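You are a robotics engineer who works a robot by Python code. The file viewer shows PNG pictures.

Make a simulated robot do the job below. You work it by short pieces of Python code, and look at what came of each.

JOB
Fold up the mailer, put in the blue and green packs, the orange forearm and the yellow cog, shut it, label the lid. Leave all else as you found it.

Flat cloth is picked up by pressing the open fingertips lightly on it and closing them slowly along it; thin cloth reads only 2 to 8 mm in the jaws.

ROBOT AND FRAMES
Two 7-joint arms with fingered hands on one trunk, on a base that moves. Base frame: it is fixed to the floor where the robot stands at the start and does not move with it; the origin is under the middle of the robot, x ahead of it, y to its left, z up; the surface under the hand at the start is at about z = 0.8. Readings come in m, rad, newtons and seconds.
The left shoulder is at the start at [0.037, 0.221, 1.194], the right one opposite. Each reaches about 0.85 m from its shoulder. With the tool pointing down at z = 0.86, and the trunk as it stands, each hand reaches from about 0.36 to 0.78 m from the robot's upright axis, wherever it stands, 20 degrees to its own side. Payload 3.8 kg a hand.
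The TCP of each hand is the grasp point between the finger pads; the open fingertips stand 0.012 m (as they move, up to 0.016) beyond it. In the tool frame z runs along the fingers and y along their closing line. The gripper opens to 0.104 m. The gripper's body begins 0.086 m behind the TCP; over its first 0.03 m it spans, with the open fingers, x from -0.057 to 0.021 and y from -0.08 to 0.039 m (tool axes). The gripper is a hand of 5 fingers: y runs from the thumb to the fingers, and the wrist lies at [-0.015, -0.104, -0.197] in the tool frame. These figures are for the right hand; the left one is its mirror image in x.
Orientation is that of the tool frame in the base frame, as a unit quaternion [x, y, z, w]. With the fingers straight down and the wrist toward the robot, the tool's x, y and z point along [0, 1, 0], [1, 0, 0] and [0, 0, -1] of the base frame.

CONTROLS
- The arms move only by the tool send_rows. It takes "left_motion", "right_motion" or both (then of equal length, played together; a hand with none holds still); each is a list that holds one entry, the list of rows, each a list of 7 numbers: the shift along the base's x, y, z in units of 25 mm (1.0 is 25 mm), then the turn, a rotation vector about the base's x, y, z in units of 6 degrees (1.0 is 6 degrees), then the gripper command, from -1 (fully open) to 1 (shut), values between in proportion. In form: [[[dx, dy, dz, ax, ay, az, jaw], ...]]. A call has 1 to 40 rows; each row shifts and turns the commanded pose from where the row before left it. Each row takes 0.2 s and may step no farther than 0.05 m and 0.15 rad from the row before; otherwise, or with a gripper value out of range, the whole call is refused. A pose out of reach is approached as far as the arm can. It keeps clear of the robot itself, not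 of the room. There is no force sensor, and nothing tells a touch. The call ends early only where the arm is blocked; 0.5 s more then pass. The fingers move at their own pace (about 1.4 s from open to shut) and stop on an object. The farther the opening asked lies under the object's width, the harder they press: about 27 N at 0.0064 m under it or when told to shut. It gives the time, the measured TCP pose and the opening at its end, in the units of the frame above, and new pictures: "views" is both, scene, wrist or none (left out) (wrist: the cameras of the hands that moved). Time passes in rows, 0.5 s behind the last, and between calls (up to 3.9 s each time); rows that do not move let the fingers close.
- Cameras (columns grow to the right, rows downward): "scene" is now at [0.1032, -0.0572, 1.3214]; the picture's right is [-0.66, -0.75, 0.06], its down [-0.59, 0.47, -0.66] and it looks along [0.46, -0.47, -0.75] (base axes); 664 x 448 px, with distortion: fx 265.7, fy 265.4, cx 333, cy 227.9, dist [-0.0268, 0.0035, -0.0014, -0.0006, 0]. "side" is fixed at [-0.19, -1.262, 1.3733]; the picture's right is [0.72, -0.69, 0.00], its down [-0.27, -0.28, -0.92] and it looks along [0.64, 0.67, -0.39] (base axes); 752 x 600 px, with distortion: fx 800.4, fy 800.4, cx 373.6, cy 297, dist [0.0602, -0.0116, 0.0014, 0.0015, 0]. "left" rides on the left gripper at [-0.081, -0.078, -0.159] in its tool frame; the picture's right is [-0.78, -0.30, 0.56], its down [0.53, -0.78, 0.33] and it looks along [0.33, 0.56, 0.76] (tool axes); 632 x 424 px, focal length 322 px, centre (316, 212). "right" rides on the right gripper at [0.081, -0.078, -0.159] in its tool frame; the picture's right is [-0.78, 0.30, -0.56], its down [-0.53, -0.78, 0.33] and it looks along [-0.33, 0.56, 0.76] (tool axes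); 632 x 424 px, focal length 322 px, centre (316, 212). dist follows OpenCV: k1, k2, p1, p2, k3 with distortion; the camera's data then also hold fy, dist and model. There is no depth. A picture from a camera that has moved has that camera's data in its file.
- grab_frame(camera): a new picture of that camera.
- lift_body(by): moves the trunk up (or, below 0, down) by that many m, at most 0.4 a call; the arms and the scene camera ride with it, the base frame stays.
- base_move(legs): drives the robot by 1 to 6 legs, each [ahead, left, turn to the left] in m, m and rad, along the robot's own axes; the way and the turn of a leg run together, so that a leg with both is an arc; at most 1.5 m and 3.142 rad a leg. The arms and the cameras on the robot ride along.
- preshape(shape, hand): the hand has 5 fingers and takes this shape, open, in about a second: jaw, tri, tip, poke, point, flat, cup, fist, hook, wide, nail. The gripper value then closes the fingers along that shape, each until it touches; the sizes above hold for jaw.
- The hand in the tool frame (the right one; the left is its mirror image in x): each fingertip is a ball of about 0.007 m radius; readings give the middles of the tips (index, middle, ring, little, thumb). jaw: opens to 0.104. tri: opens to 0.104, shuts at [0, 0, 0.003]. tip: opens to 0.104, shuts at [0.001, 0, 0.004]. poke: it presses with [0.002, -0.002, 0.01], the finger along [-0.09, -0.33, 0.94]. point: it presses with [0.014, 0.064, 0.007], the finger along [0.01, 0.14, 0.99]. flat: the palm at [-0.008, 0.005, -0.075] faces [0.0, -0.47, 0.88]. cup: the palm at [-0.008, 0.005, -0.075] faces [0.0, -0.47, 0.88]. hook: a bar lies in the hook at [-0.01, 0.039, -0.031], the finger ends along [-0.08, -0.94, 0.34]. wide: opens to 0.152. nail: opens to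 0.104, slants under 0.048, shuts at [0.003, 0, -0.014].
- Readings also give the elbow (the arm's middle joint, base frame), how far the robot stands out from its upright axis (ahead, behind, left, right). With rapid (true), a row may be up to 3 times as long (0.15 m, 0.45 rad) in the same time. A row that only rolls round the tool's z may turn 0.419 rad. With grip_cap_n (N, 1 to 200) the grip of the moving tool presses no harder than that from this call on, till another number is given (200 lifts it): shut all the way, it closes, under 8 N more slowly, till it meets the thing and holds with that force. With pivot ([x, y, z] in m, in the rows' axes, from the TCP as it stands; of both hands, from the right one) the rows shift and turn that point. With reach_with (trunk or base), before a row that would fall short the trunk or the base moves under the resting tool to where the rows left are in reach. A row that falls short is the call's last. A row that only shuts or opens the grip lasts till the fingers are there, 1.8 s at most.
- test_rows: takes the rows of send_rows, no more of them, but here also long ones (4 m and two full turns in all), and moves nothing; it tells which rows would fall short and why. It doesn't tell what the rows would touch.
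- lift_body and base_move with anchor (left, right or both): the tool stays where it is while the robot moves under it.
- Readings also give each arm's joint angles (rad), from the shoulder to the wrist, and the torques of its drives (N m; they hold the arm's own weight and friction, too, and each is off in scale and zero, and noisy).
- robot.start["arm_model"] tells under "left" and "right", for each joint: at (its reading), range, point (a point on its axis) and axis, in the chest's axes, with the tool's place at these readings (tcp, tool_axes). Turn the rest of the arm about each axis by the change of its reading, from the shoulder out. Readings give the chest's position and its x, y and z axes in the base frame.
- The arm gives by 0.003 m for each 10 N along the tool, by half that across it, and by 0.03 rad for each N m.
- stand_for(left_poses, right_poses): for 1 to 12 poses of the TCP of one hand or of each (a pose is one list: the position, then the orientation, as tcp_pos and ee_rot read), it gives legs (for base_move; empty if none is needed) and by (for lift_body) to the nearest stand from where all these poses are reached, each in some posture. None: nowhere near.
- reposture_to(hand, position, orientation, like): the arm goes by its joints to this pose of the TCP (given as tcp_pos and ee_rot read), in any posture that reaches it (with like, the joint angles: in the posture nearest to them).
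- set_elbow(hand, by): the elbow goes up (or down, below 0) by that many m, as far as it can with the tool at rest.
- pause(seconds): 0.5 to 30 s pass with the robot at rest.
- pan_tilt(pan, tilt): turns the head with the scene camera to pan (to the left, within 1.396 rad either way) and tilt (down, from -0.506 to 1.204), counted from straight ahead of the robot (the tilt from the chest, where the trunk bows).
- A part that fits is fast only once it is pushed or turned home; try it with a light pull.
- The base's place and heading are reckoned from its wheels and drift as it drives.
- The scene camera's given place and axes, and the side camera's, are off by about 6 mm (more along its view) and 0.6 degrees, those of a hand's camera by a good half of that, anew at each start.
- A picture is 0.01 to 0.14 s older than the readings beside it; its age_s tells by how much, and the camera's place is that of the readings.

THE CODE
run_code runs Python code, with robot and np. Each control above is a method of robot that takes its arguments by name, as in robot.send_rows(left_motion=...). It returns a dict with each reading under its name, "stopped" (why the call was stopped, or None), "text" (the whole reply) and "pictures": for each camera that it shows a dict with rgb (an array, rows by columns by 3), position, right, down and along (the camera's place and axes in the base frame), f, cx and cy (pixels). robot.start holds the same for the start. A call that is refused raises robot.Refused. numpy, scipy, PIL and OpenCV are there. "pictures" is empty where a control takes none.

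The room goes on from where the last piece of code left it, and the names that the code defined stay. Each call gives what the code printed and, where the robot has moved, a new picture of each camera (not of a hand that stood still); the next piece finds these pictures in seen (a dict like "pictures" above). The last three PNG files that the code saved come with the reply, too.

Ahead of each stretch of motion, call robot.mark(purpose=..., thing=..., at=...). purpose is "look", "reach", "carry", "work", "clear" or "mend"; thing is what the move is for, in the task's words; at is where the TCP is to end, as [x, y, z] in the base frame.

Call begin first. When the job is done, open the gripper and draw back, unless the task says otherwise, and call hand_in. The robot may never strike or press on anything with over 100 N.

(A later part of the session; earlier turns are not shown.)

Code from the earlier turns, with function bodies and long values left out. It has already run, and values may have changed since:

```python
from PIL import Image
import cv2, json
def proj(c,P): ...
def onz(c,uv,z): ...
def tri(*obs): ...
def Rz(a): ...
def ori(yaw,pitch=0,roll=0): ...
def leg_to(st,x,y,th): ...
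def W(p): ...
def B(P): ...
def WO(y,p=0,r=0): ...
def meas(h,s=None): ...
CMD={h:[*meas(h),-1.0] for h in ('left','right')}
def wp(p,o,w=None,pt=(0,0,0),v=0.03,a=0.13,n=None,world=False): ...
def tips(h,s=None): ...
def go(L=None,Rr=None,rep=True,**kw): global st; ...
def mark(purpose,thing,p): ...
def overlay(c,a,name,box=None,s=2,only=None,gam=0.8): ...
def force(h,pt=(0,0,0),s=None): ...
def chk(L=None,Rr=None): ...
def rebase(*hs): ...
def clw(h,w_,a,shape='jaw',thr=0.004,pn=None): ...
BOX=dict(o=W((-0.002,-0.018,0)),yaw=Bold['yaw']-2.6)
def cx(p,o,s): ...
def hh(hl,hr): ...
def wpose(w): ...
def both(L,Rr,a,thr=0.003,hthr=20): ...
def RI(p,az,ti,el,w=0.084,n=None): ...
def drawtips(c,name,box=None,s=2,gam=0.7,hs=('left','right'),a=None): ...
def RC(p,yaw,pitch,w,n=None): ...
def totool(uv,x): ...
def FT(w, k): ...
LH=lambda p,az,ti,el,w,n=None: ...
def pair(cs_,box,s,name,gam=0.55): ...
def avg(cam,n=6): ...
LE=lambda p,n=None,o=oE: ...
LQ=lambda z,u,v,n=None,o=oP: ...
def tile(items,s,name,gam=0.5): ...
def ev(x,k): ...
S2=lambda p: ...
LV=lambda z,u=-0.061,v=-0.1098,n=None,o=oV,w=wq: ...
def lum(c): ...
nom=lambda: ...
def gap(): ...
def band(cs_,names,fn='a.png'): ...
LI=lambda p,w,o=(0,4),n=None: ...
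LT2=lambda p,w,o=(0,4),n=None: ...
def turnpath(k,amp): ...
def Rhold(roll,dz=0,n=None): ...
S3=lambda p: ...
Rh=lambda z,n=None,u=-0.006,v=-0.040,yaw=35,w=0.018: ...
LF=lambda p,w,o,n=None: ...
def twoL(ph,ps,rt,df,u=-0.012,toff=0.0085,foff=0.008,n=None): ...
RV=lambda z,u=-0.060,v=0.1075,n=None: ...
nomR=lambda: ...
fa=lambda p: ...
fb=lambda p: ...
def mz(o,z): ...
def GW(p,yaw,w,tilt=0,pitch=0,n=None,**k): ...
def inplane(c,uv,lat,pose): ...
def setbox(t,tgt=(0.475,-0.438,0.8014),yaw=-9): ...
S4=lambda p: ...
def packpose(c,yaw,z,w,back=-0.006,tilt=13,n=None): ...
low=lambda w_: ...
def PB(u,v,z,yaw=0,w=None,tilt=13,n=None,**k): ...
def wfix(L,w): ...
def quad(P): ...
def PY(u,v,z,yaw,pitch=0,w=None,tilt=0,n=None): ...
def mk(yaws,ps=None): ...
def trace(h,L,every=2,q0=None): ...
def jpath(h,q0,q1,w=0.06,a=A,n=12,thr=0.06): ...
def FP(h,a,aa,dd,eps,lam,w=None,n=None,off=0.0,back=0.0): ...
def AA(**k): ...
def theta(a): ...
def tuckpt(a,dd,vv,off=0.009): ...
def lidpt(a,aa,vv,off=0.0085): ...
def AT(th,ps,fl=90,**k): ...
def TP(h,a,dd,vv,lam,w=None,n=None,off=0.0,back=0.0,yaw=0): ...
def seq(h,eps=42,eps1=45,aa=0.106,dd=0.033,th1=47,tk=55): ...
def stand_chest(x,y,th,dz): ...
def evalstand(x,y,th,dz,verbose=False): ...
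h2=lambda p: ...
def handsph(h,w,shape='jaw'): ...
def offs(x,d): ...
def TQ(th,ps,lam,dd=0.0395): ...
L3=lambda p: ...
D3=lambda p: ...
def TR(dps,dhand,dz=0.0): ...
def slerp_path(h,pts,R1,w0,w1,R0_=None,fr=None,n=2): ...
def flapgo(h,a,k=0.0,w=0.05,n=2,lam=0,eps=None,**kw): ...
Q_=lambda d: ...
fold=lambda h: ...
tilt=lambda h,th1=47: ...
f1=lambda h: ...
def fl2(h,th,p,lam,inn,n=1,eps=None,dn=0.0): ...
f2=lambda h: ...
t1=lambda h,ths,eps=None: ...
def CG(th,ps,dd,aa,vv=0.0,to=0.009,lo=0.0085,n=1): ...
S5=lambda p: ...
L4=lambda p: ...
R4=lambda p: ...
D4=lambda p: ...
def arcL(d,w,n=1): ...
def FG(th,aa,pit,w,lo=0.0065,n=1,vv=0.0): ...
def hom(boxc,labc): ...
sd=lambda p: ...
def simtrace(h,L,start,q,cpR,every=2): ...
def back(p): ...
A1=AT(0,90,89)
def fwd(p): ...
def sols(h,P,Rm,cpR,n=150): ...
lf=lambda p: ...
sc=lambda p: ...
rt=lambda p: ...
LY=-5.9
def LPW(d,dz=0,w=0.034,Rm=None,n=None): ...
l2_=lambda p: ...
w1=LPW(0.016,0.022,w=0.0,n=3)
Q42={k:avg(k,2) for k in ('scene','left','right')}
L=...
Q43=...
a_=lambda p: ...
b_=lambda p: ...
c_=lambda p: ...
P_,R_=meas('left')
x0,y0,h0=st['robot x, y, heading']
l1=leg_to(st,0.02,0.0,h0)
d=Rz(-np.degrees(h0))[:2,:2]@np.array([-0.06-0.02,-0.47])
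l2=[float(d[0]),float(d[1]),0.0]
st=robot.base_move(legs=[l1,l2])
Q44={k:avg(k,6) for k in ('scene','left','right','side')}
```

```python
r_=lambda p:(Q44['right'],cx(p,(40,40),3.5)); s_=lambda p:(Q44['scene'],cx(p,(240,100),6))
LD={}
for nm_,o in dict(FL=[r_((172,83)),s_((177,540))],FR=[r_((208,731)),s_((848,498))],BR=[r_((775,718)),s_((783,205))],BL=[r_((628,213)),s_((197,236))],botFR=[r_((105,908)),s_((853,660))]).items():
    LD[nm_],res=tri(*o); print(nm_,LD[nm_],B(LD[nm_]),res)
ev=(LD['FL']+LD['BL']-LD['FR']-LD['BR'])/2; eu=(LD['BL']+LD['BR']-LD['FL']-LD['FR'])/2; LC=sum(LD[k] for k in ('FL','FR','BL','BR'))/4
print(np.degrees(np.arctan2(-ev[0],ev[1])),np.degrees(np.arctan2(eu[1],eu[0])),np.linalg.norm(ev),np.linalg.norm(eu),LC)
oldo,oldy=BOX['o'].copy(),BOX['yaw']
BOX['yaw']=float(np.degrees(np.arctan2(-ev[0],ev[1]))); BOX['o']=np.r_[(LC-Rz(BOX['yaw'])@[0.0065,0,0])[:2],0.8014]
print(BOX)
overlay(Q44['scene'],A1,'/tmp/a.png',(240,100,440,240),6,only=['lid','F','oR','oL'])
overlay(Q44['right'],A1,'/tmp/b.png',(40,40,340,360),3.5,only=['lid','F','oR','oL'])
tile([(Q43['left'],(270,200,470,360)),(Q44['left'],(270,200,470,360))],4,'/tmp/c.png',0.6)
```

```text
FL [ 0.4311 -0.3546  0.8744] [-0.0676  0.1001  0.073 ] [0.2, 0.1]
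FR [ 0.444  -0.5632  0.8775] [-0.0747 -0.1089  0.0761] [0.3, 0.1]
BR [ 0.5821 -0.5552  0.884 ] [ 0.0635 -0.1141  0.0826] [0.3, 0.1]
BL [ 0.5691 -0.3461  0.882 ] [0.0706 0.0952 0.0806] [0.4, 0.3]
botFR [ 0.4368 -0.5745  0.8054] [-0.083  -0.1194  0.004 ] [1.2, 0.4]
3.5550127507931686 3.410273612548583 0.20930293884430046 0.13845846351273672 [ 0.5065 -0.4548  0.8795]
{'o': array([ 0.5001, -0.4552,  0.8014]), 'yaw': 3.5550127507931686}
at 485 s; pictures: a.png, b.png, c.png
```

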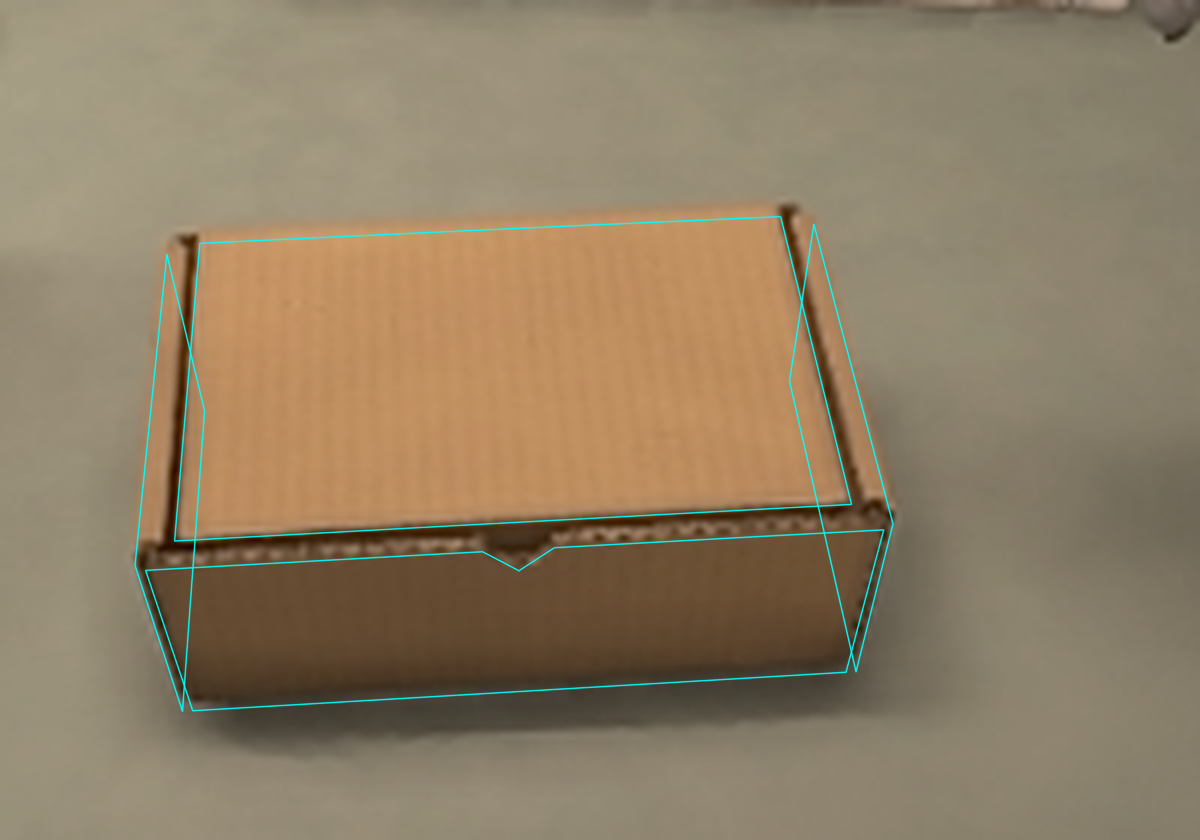

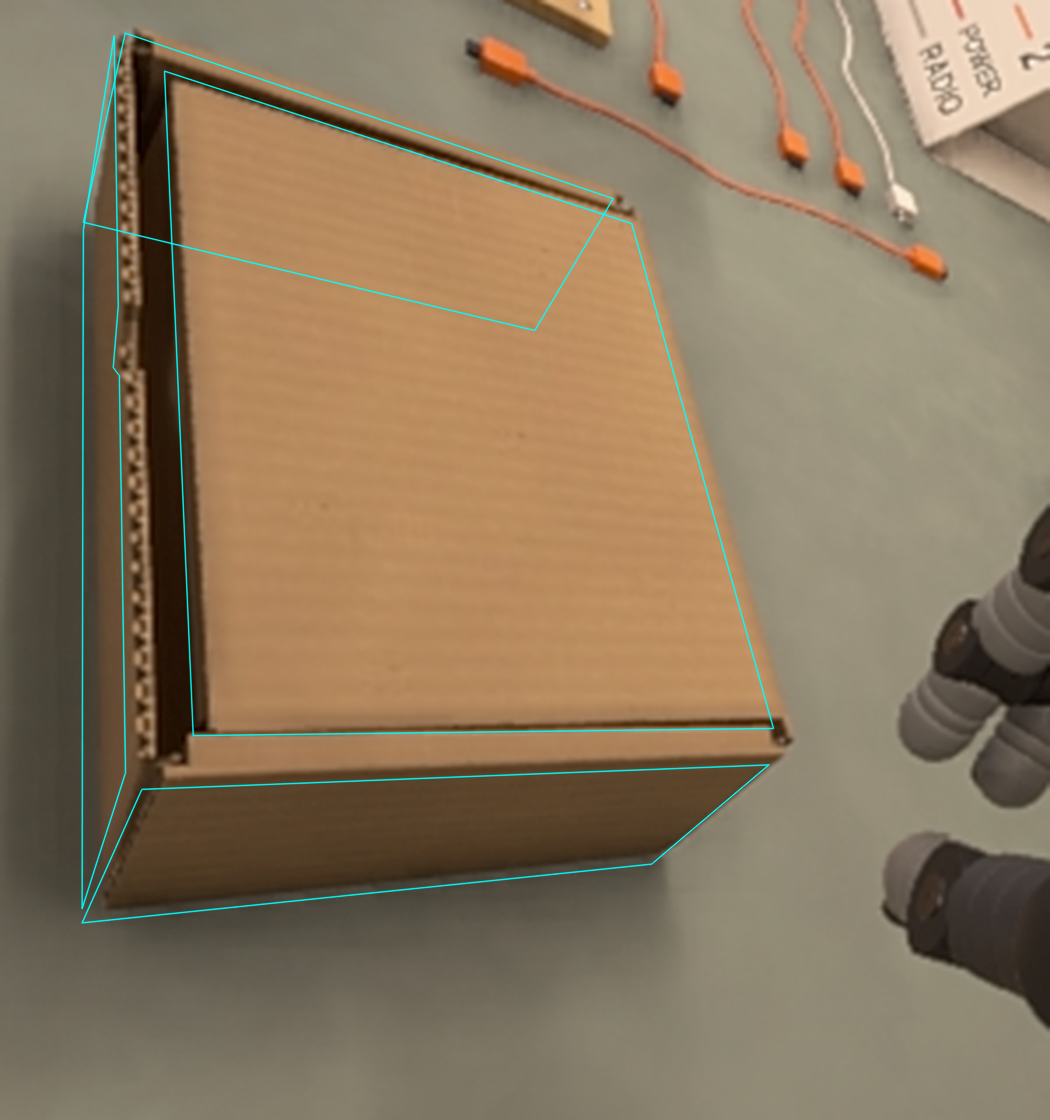

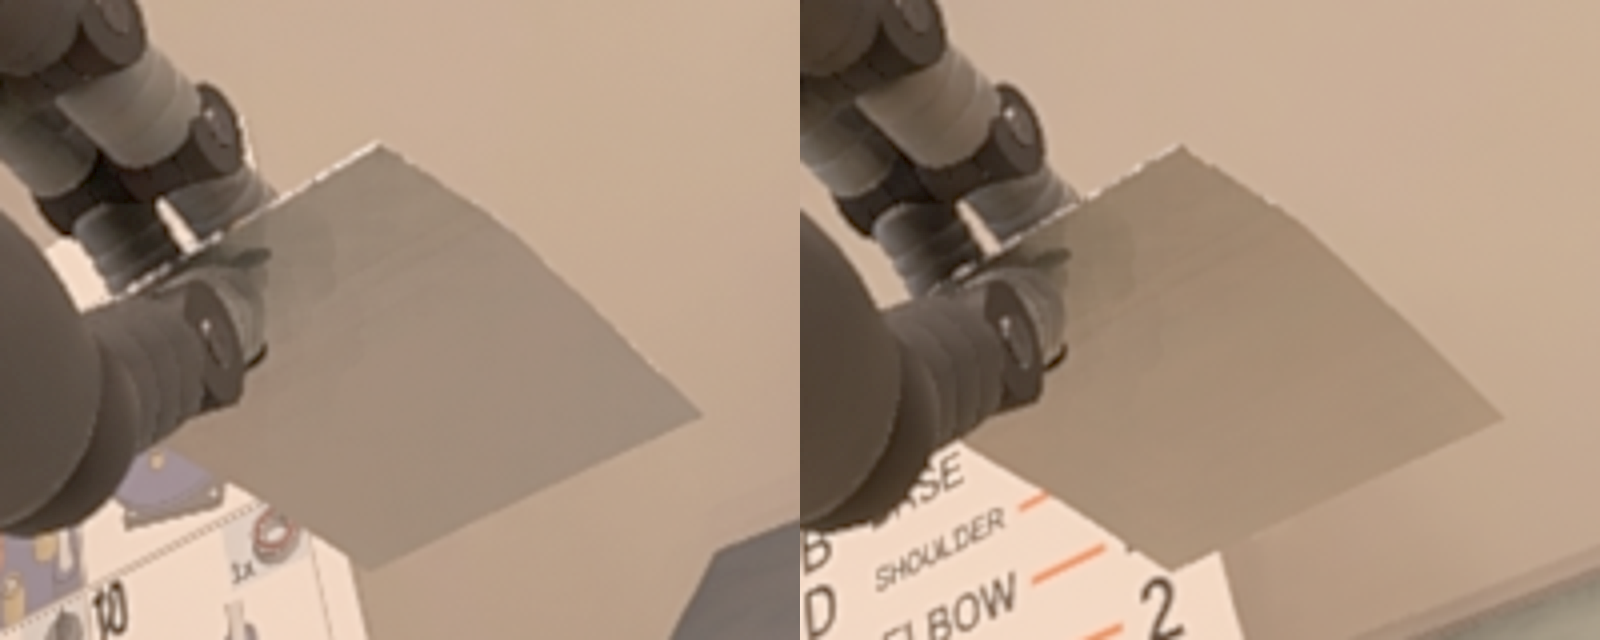

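```python
VL=-0.0165   # TCP v; the label's middle lies 3 mm to the right of it
RL=WO(0,70); RR=WO(62,2)
def LL(u,z,w=0.0,n=None,Rm=None): return wp((u,VL,z),RL if Rm is None else Rm,w,n=n)
def RQ(u,v,z,n=None,w=0.002): return wp((u,v,z),RR,w,pt=(0,0,0.0105),n=n)   # z of the fingertips' undersides
L=[wp((0.04,0.12,0.195),RL,0.0,n=5),wp((-0.008,0.02,0.178),RL,0.0,n=4),LL(-0.020,0.160,n=3)]
Rr=[wp((0.03,-0.15,0.175),WO(58,9),0.006,n=6),RQ(0.043,-0.115,0.135,n=6)]
both(L,Rr,A1,hthr=30)
trace('left',L+[LL(-0.0375,0.096)],4); trace('right',Rr+[RQ(0.044,-0.0195,0.079),RQ(-0.035,-0.0195,0.079)],4)
print(hh(wpose(LL(-0.0375,0.096)),wpose(RQ(0.044,-0.0195,0.079))), clw('left',LL(-0.0375,0.096),A1,thr=0.01), clw('left',LL(-0.0375,0.096,0.012),A1,thr=0.01))
chk(L+[LL(-0.0375,0.096)],Rr+[RQ(0.044,-0.0195,0.079)])
```

```text
0 [ 0.65  1.03 -0.8   1.99 -0.93 -0.86  1.86] 0.0 elbow [ 0.1  -0.    0.99]
4 [ 0.67  0.76 -0.94  2.08 -0.98 -1.08  1.57] 0.0 elbow [ 0.13 -0.06  0.94]
8 [ 0.66  0.47 -1.1   2.02 -1.13 -1.24  1.43] 0.0 elbow [ 0.14 -0.14  0.9 ]
12 [ 0.63  0.37 -1.19  1.9  -1.26 -1.29  1.49] 0.0 elbow [ 0.14 -0.17  0.88]
end [ 0.59  0.37 -1.24  1.82 -1.34 -1.31  1.6 ] 0.0
0 [ 1.24  0.83 -0.79  1.54  1.66 -1.18 -0.55] 0.0001 elbow [ 0.18 -0.89  1.05]
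4 [ 1.29  0.75 -0.85  1.48  1.6  -1.22 -0.53] 0.0001 elbow [ 0.2  -0.87  1.05]
8 [ 1.34  0.65 -0.91  1.39  1.55 -1.26 -0.55] 0.0002 elbow [ 0.22 -0.85  1.05]
12 [ 1.36  0.53 -0.98  1.31  1.49 -1.25 -0.54] 0.0 elbow [ 0.24 -0.81  1.05]
16 [ 1.29  0.46 -1.07  1.42  1.37 -1.15 -0.37] 0.0 elbow [ 0.24 -0.79  1.03]
end [ 1.23  0.58 -1.07  1.69  1.32 -1.14 -0.22] 0.0
(48, 'index', 'thumb') {('F', 'thumb'): -4, ('lid', 'thumb'): -4, ('lid', 'thumb_tip'): 1, ('tuck', 'thumb'): -3} {('F', 'thumb'): -7, ('lid', 'thumb'): -7, ('lid', 'thumb_tip'): -4, ('tuck', 'thumb'): -7}
16 rows: ok
at 485 s; pictures: scene, side
```

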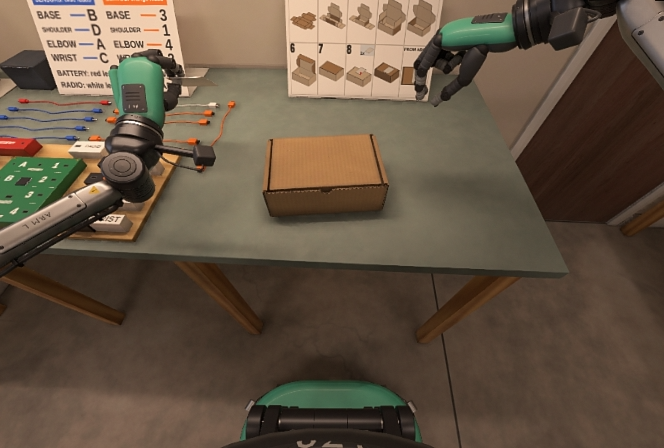

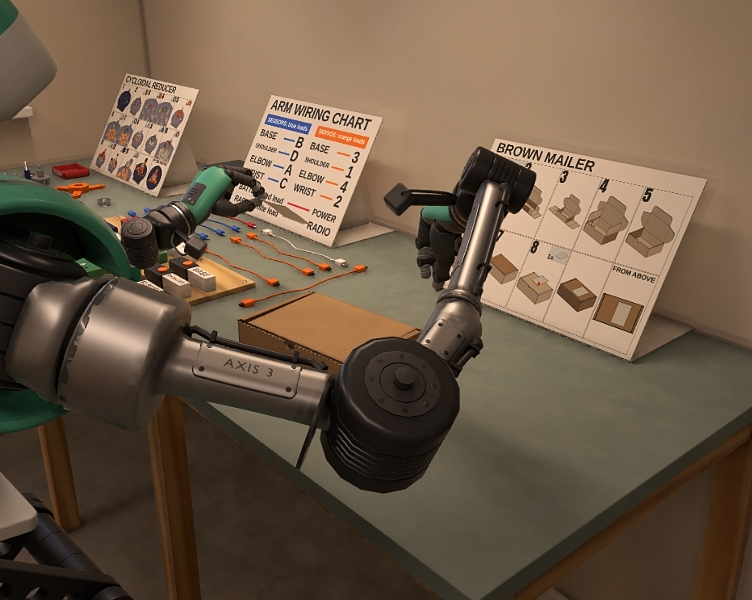

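```python
for pit,z in ((60,0.102),(58,0.103),(55,0.104)):
    print(pit,z,clw('left',LL(-0.035,z,0.0,Rm=WO(0,pit)),A1,thr=0.012), clw('left',LL(-0.035,z,0.012,Rm=WO(0,pit)),A1,thr=0.012))
mark('carry','label',L[-1])
go(L,Rr,views='none')
Q45={k:avg(k,4) for k in ('scene','left','right','side')}
def labelrect(c,name,box,s,gam=0.6):
    h,w=c['rgb'].shape[:2]
    im=np.array(Image.fromarray(c['rgb']).crop(box).resize((int((box[2]-box[0])*s),int((box[3]-box[1])*s)),Image.LANCZOS)); im=(255*(im/255.)**gam).astype(np.uint8)
    P=np.array([[-0.053,-0.058,0.0755],[0.063,-0.058,0.0795],[0.063,0.019,0.0795],[-0.053,0.019,0.0755],[-0.053,-0.058,0.0755]]); Q=np.concatenate([np.linspace(P[i],P[i+1],6) for i in range(4)])
    uv=proj(c,W(Q)); cv2.polylines(im,[np.round(((uv+0.5-box[:2])*s-0.5)*8).astype(np.int32)],False,(0,255,255),1,cv2.LINE_AA,3)
    Image.fromarray(im).save(name)
labelrect(Q45['scene'],'/tmp/a.png',(240,80,440,240),6)
labelrect(Q45['right'],'/tmp/b.png',(0,0,400,400),2.8)
labelrect(Q45['left'],'/tmp/c.png',(240,150,600,424),3.3)
```

```text
60 0.102 {('F', 'thumb'): 8, ('lid', 'thumb'): 7, ('lid', 'thumb_tip'): 8, ('tuck', 'thumb'): 7} {('F', 'thumb'): 5, ('lid', 'thumb'): 3, ('lid', 'thumb_tip'): 4, ('tuck', 'thumb'): 4}
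58 0.103 {('F', 'thumb'): 11, ('lid', 'thumb'): 8, ('lid', 'thumb_tip'): 10, ('tuck', 'thumb'): 9} {('F', 'thumb'): 7, ('lid', 'thumb'): 4, ('lid', 'thumb_tip'): 5, ('tuck', 'thumb'): 6}
55 0.104 {('lid', 'thumb'): 10, ('lid', 'thumb_tip'): 11, ('tuck', 'thumb'): 12} {('F', 'thumb'): 10, ('lid', 'thumb'): 6, ('lid', 'thumb_tip'): 7, ('tuck', 'thumb'): 8}
left tcp [-0.02   -0.0161  0.1597] err mm [ 0.   0.4 -0.3] deg 0.3 w 0.0014 
   index [-0.0159 -0.0249  0.1631] thumb [-0.0203 -0.0163  0.1533] elbow [-0.34  0.31  0.09] 
   q [0.66, 0.36, -1.159, 1.934, -1.208, -1.274, 1.44] tau [9.9, -2.15, 4.99, 6.11, -0.93, 0.28, 0.2]
right tcp [ 0.0427 -0.1141  0.1459] err mm [-0.2  1.2  0.4] deg 0.1 w 0.0 
   index [ 0.0358 -0.1077  0.1419] thumb [ 0.0416 -0.1166  0.1439] elbow [-0.29 -0.35  0.25] 
   q [1.368, 0.564, -0.948, 1.316, 1.511, -1.299, -0.567] tau [18.0, 1.63, 5.17, 1.6, 0.51, 0.8, 0.06]
at 489 s; pictures: scene, right, left, side, a.png, b.png, c.png
```

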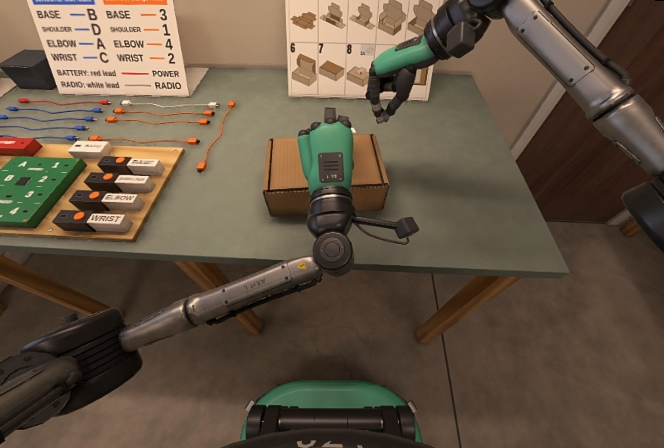

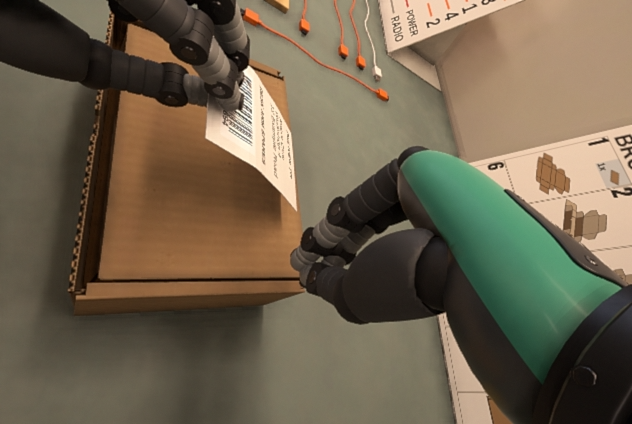

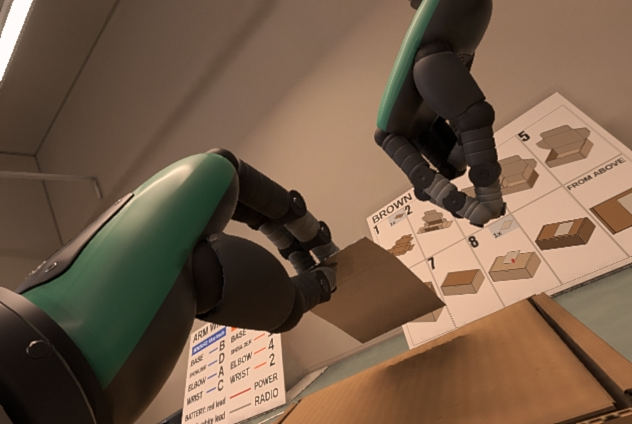

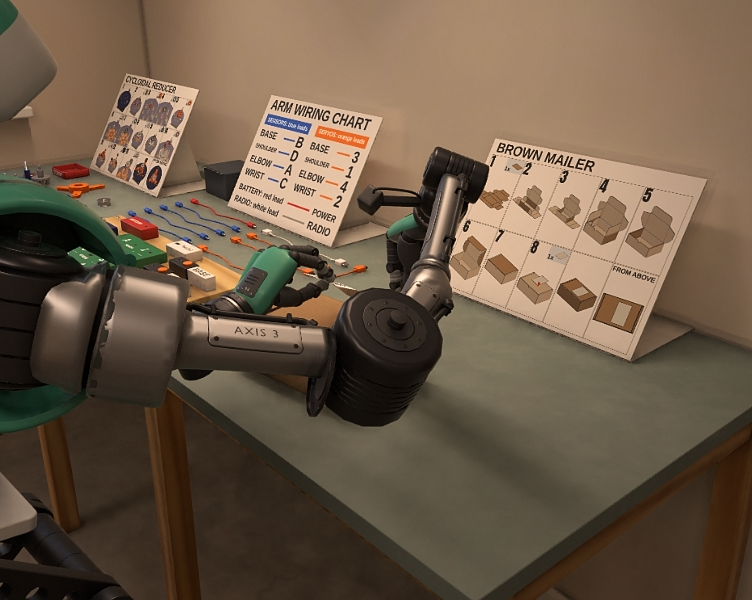

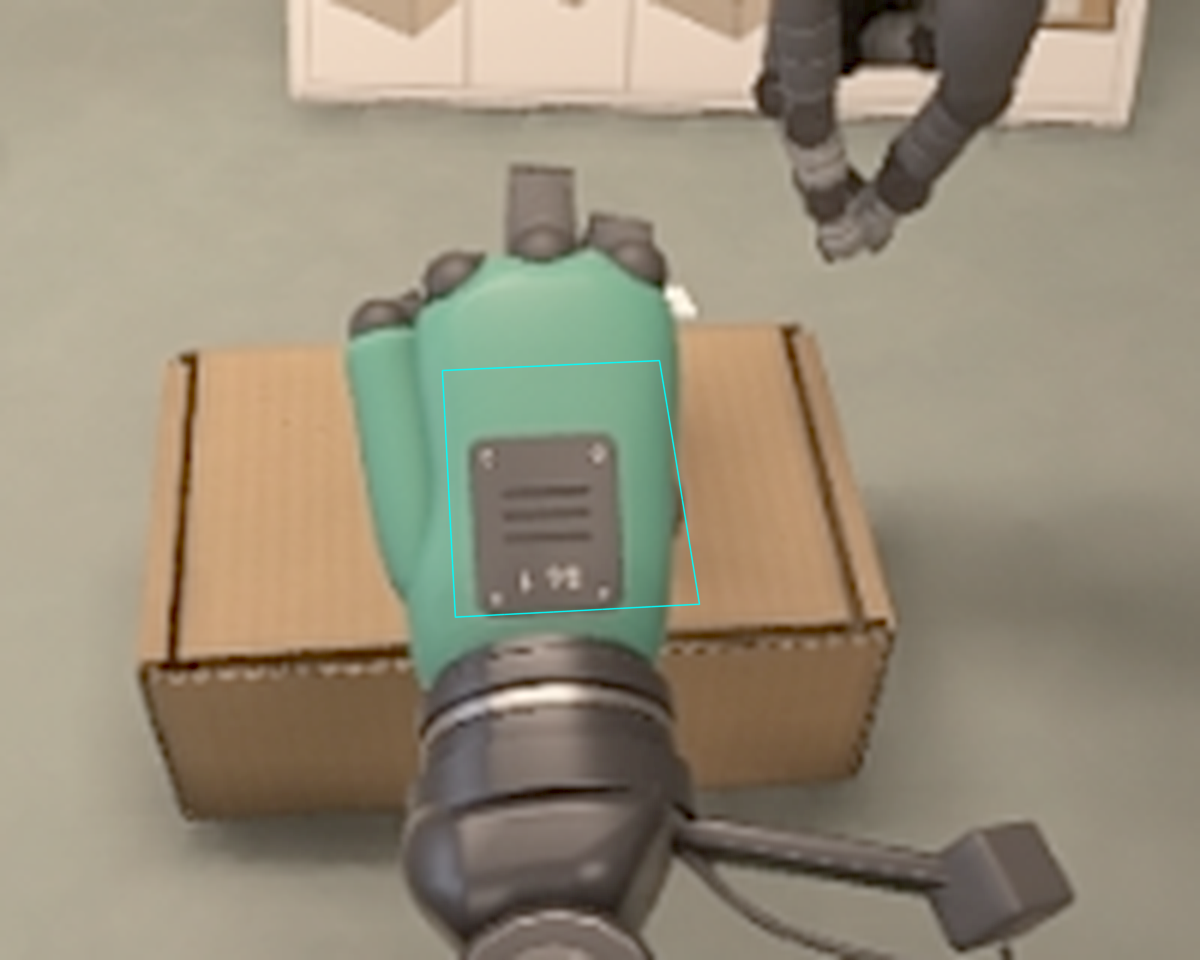

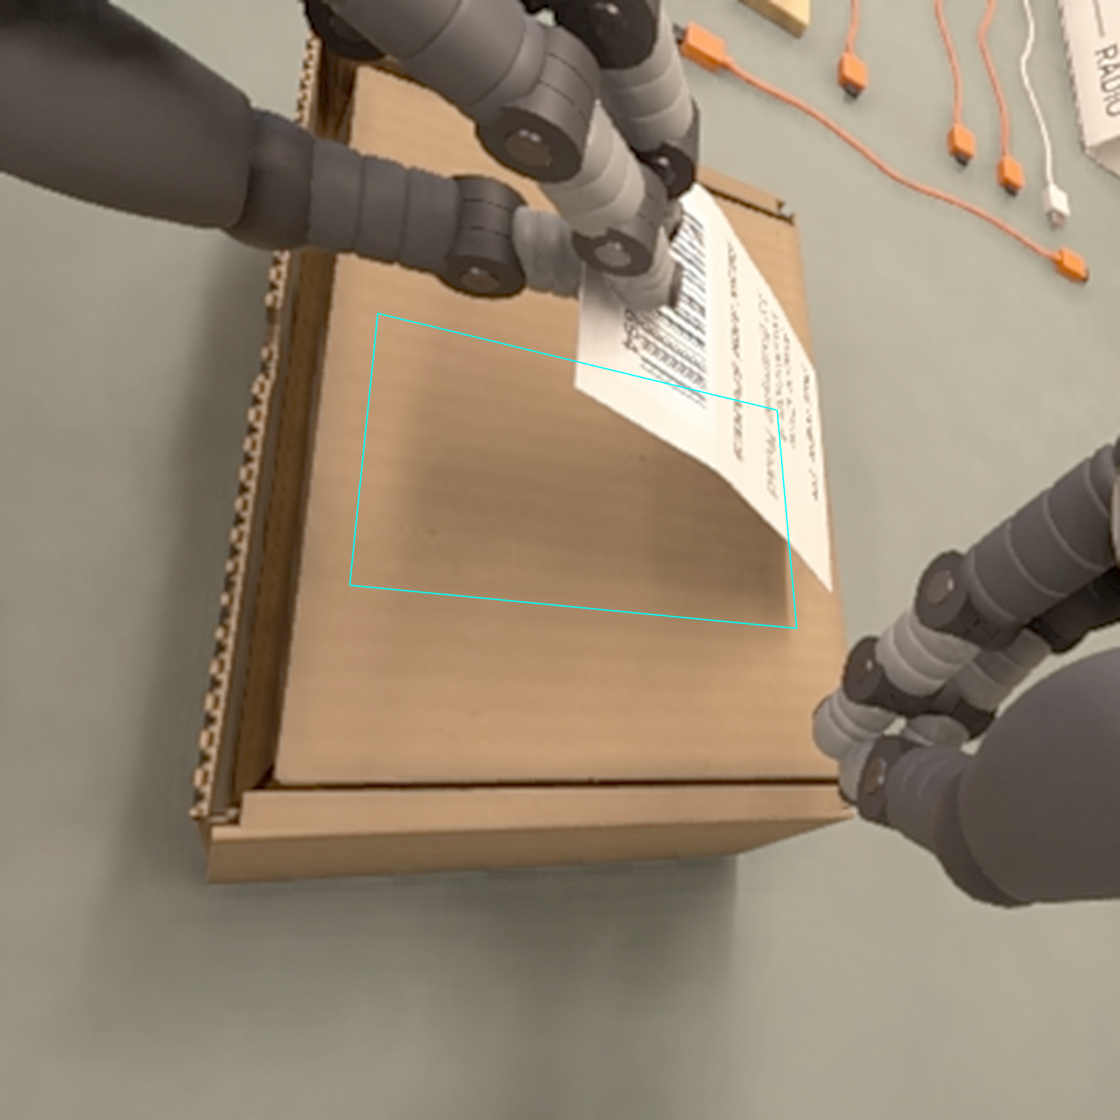

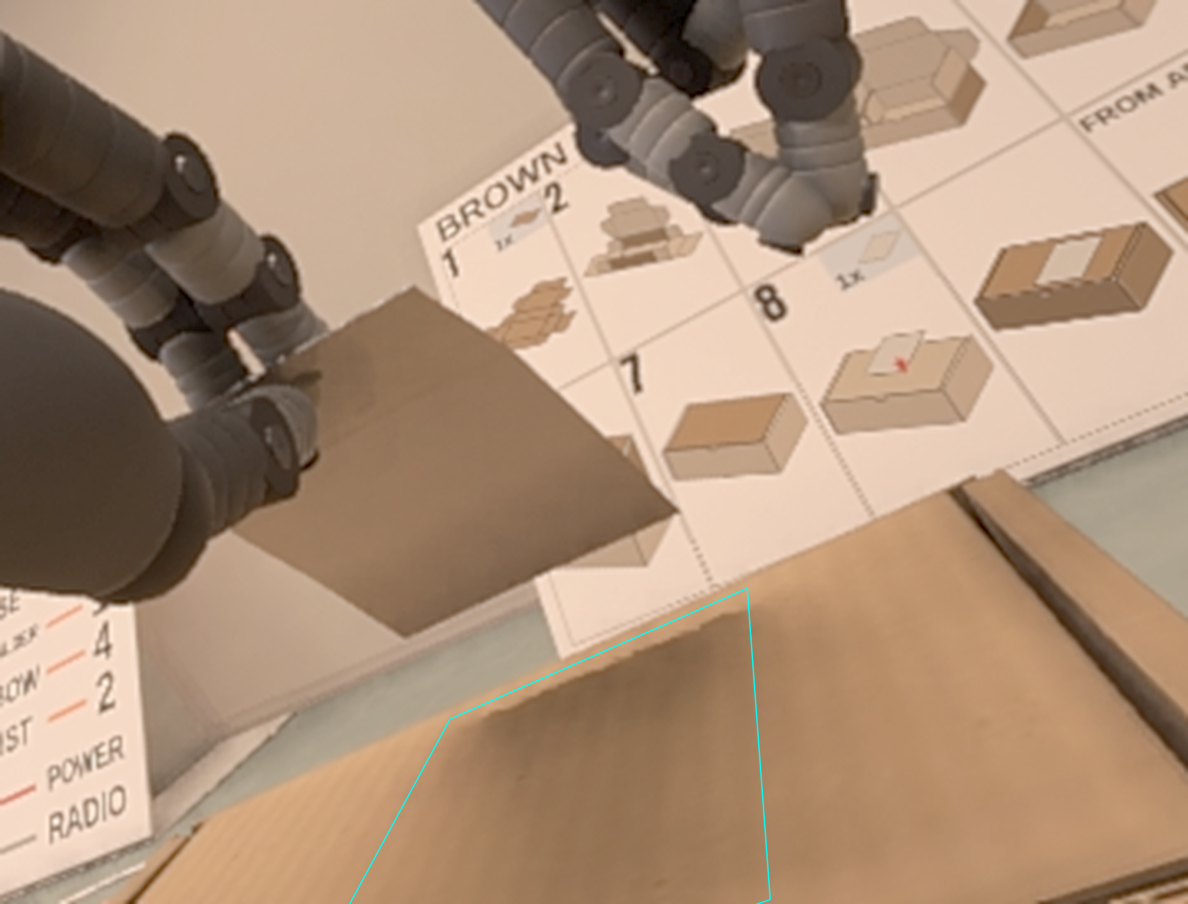

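```python
r_=lambda p:(Q45['right'],cx(p,(0,0),2.8)); l_=lambda p:(Q45['left'],cx(p,(240,150),3.3))
for nm_,o in dict(farR=[r_((832,594)),l_((680,511))],farL=[r_((815,372)),l_((405,638))],nearR=[r_((574,386)),l_((413,286))],kink=[r_((716,468)),l_((510,347))],lidBR=[r_((840,778)),l_((950,490))]).items():
    X,res=tri(*o); print(nm_,B(X),res)
for nm_,p in dict(FL=(357,68),FR=(275,782)).items(): print(nm_,B(onz(*r_(p),0.8014+0.0745)))
```

```text
farR [ 0.0639 -0.0545  0.0992] [0.1, 0.2]
farL [0.0658 0.021  0.0999] [0.5, 0.5]
nearR [-0.0289 -0.0516  0.162 ] [0.6, 0.6]
kink [ 0.0053 -0.0526  0.1472] [0.6, 0.6]
lidBR [ 0.0737 -0.1033  0.0785] [0.4, 0.6]
FL [-0.0642  0.1025  0.0745]
FR [-0.0625 -0.1031  0.0745]
at 489 s; pictures: none, as the robot has not moved
```

```python
VL=-0.022
L=[LL(-0.0225,0.1405,n=3,Rm=WO(1.5,70)),LL(-0.032,0.121,n=3,Rm=WO(1.5,65)),LL(-0.0355,0.103,n=3,Rm=WO(1.5,58))]
Rr=[2,RQ(0.044,-0.08,0.125,n=3),RQ(0.045,-0.028,0.102,n=4)]
both(L,Rr,A1,hthr=30)
if chk(L,Rr):
    mark('carry','label',L[-1])
    go(L,Rr,views='none'); print(force('left'),force('right'))
    Q46={k:avg(k,3) for k in ('scene','left','right','side')}
    labelrect(Q46['scene'],'/tmp/a.png',(240,80,440,240),5)
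    labelrect(Q46['right'],'/tmp/b.png',(0,60,420,424),2.8)
    labelrect(Q46['left'],'/tmp/c.png',(240,100,600,400),3.3)
```

```text
9 rows: ok
left tcp [-0.035  -0.0231  0.1027] err mm [ 0.5 -1.1 -0.3] deg 0.2 w 0.0014 
   index [-0.03   -0.0318  0.1051] thumb [-0.0366 -0.0233  0.0965] elbow [-0.36  0.3   0.07] 
   q [0.574, 0.302, -1.141, 1.92, -1.089, -1.316, 1.358] tau [9.62, -3.25, 4.63, 6.05, -0.95, 0.42, 0.23]
right tcp [ 0.044  -0.0256  0.1127] err mm [-0.8  2.7  0.2] deg 0.1 w 0.0 
   index [ 0.0378 -0.0184  0.109 ] thumb [ 0.043  -0.0282  0.1107] elbow [-0.27 -0.31  0.24] 
   q [1.36, 0.398, -1.04, 1.274, 1.407, -1.192, -0.454] tau [18.12, 0.59, 5.18, 1.72, 0.36, 0.95, 0.06]
(array([-1.2,  1.2,  0.7]), array([ 0.13, -0.79,  0.33,  0.22,  0.11, -0.07, -0.04])) (array([-1.1, -1.1,  1.7]), array([ 1.63,  0.56, -1.67,  0.04,  0.07,  0.06,  0.02]))
at 494 s; pictures: scene, right, left, side, a.png, b.png, c.png
```

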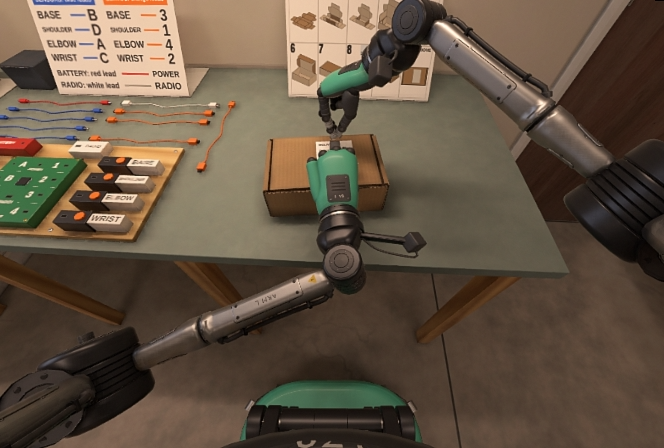

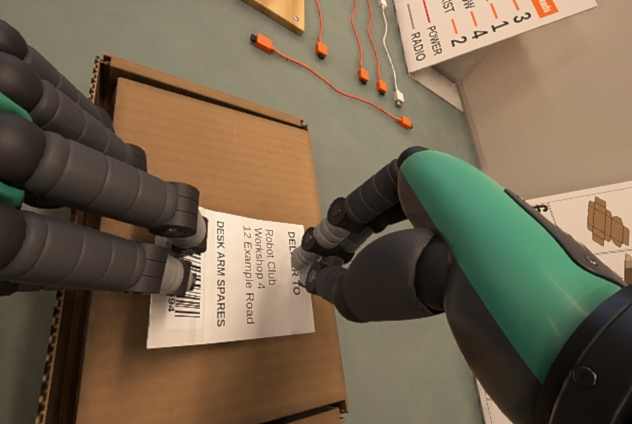

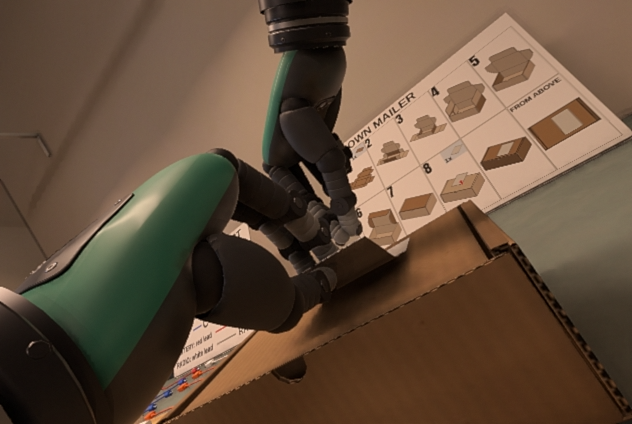

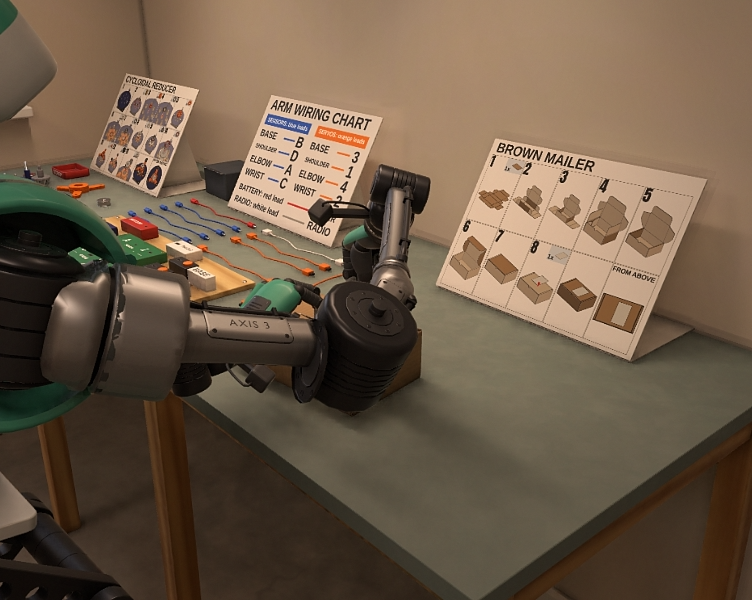

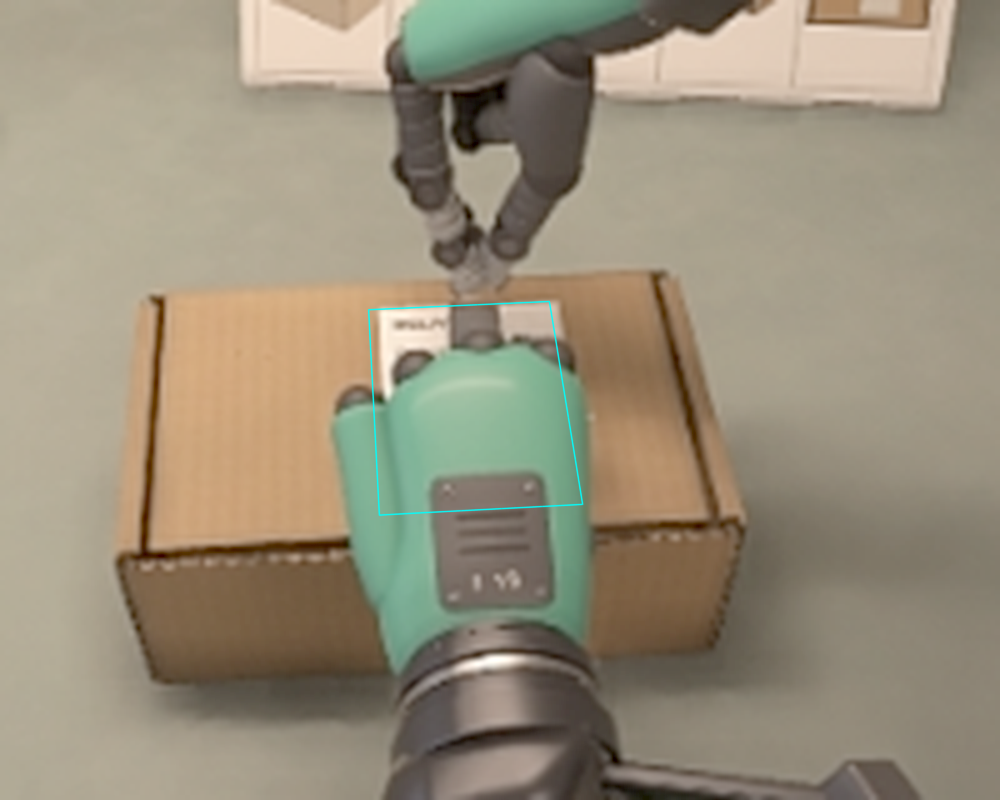

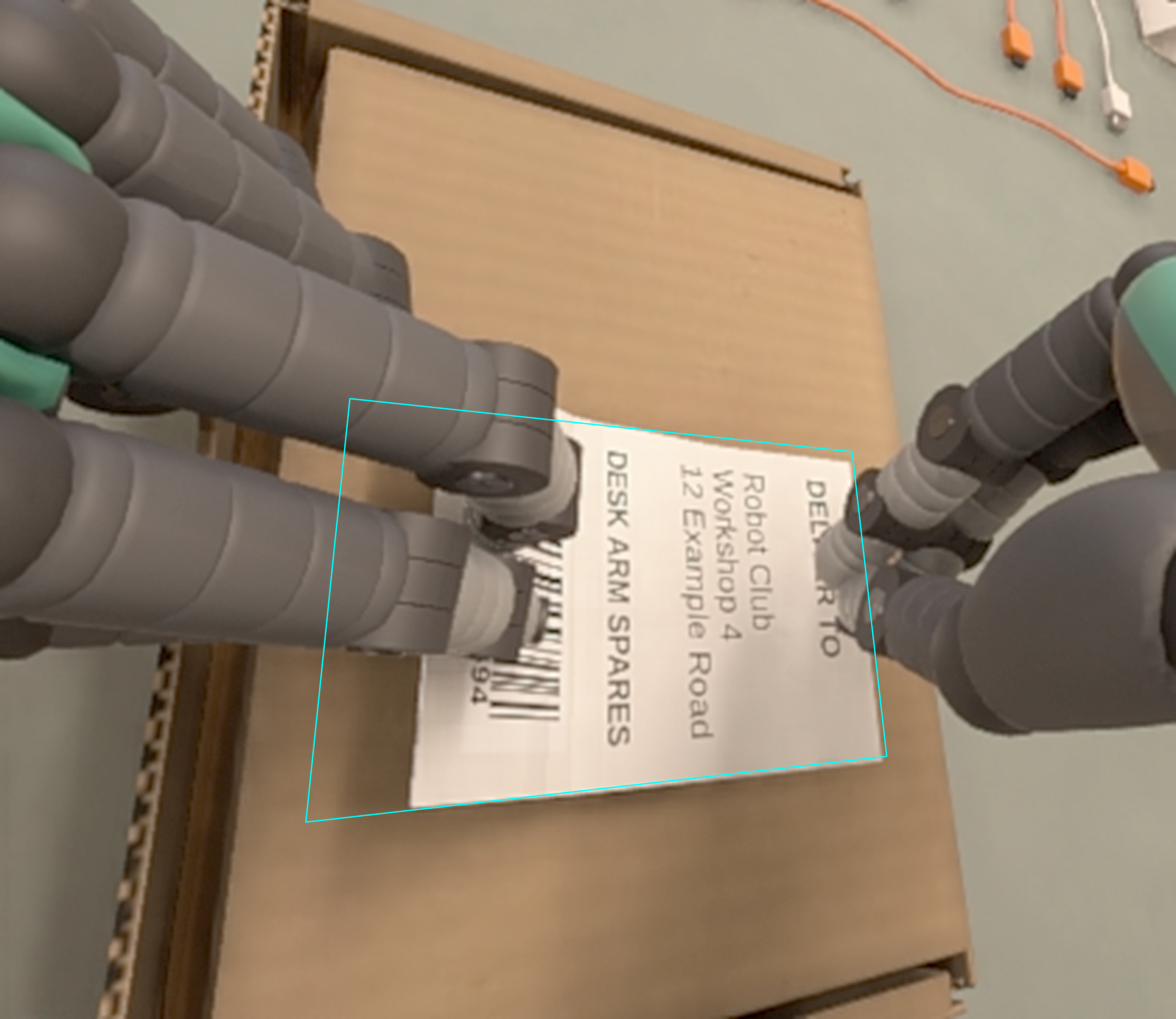

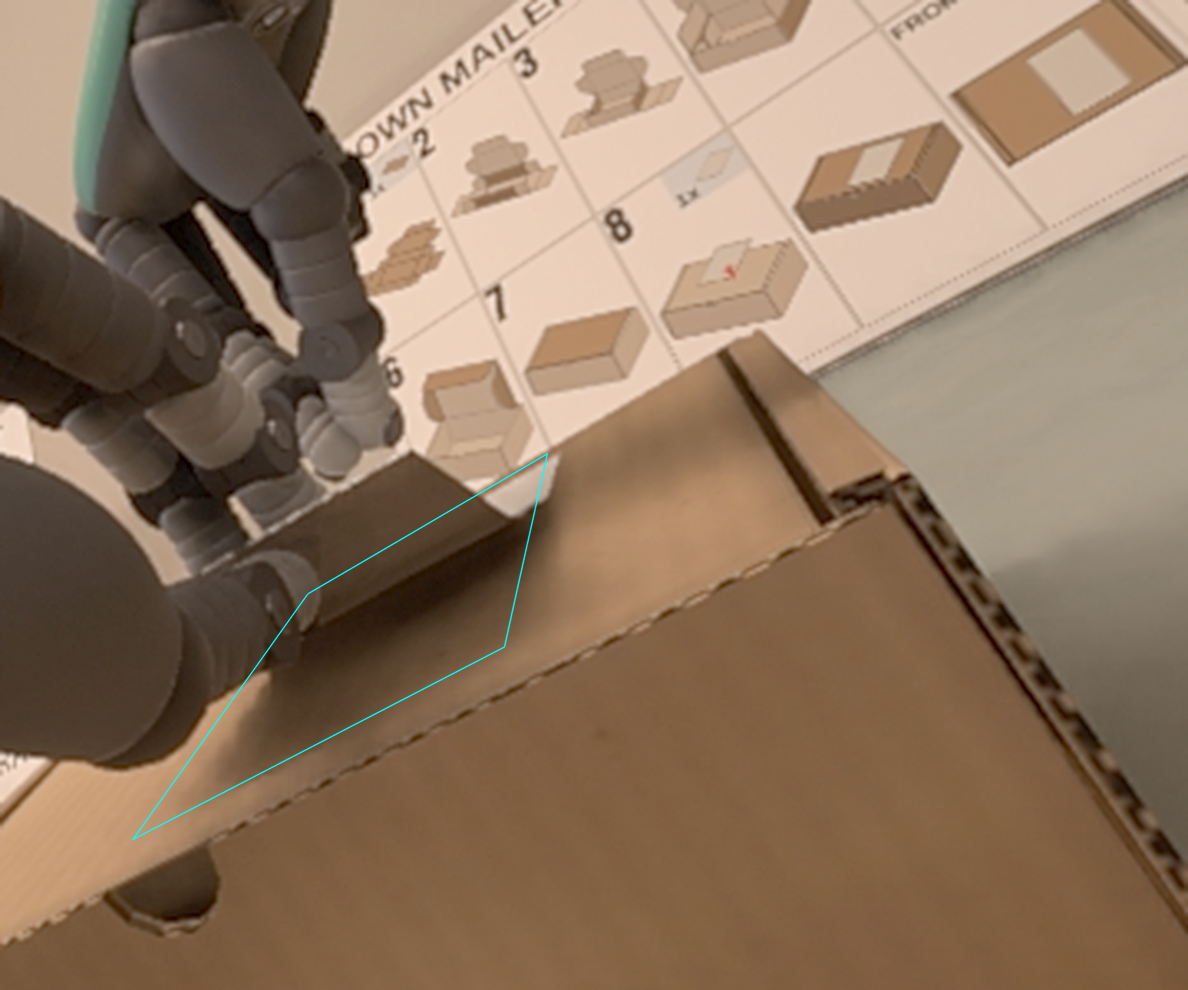

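```python
Rr=[RQ(0.045,-0.025,0.086,n=2),RQ(0.045,-0.025,0.0755,n=3),1]
mark('work','label',Rr[1])
go(None,Rr,views='none'); print(force('right'),force('left'),tips('right'))
Q47={k:avg(k,3) for k in ('left','right')}
labelrect(Q47['right'],'/tmp/b.png',(0,60,420,424),2.8)
labelrect(Q47['left'],'/tmp/c.png',(240,100,600,400),3.3)
```

```text
right tcp [ 0.0442 -0.0226  0.0876] err mm [-0.6  2.7  1.6] deg 0.1 w 0.0 
   index [ 0.038  -0.0154  0.0839] thumb [ 0.0432 -0.0252  0.0856] elbow [-0.27 -0.3   0.23] 
   q [1.319, 0.389, -1.051, 1.262, 1.388, -1.152, -0.471] tau [17.84, -0.12, 4.69, 1.52, 0.28, 0.61, 0.09]
(array([-0.3, -0.7,  2.5]), array([ 2.01, -0.28, -1.67, -0.22, -0.03, -0.02,  0.05])) (array([0.1, 0.7, 0.7]), array([ 0.05, -0.51,  0.26,  0.19,  0.08, -0.03, -0.05])) [[ 0.038  -0.0154  0.0839]
 [ 0.0528 -0.0248  0.0848]
 [ 0.0634 -0.0408  0.1515]
 [ 0.0737 -0.0469  0.1567]
 [ 0.0432 -0.0252  0.0856]]
at 496 s; pictures: scene, right, side, b.png, c.png
```

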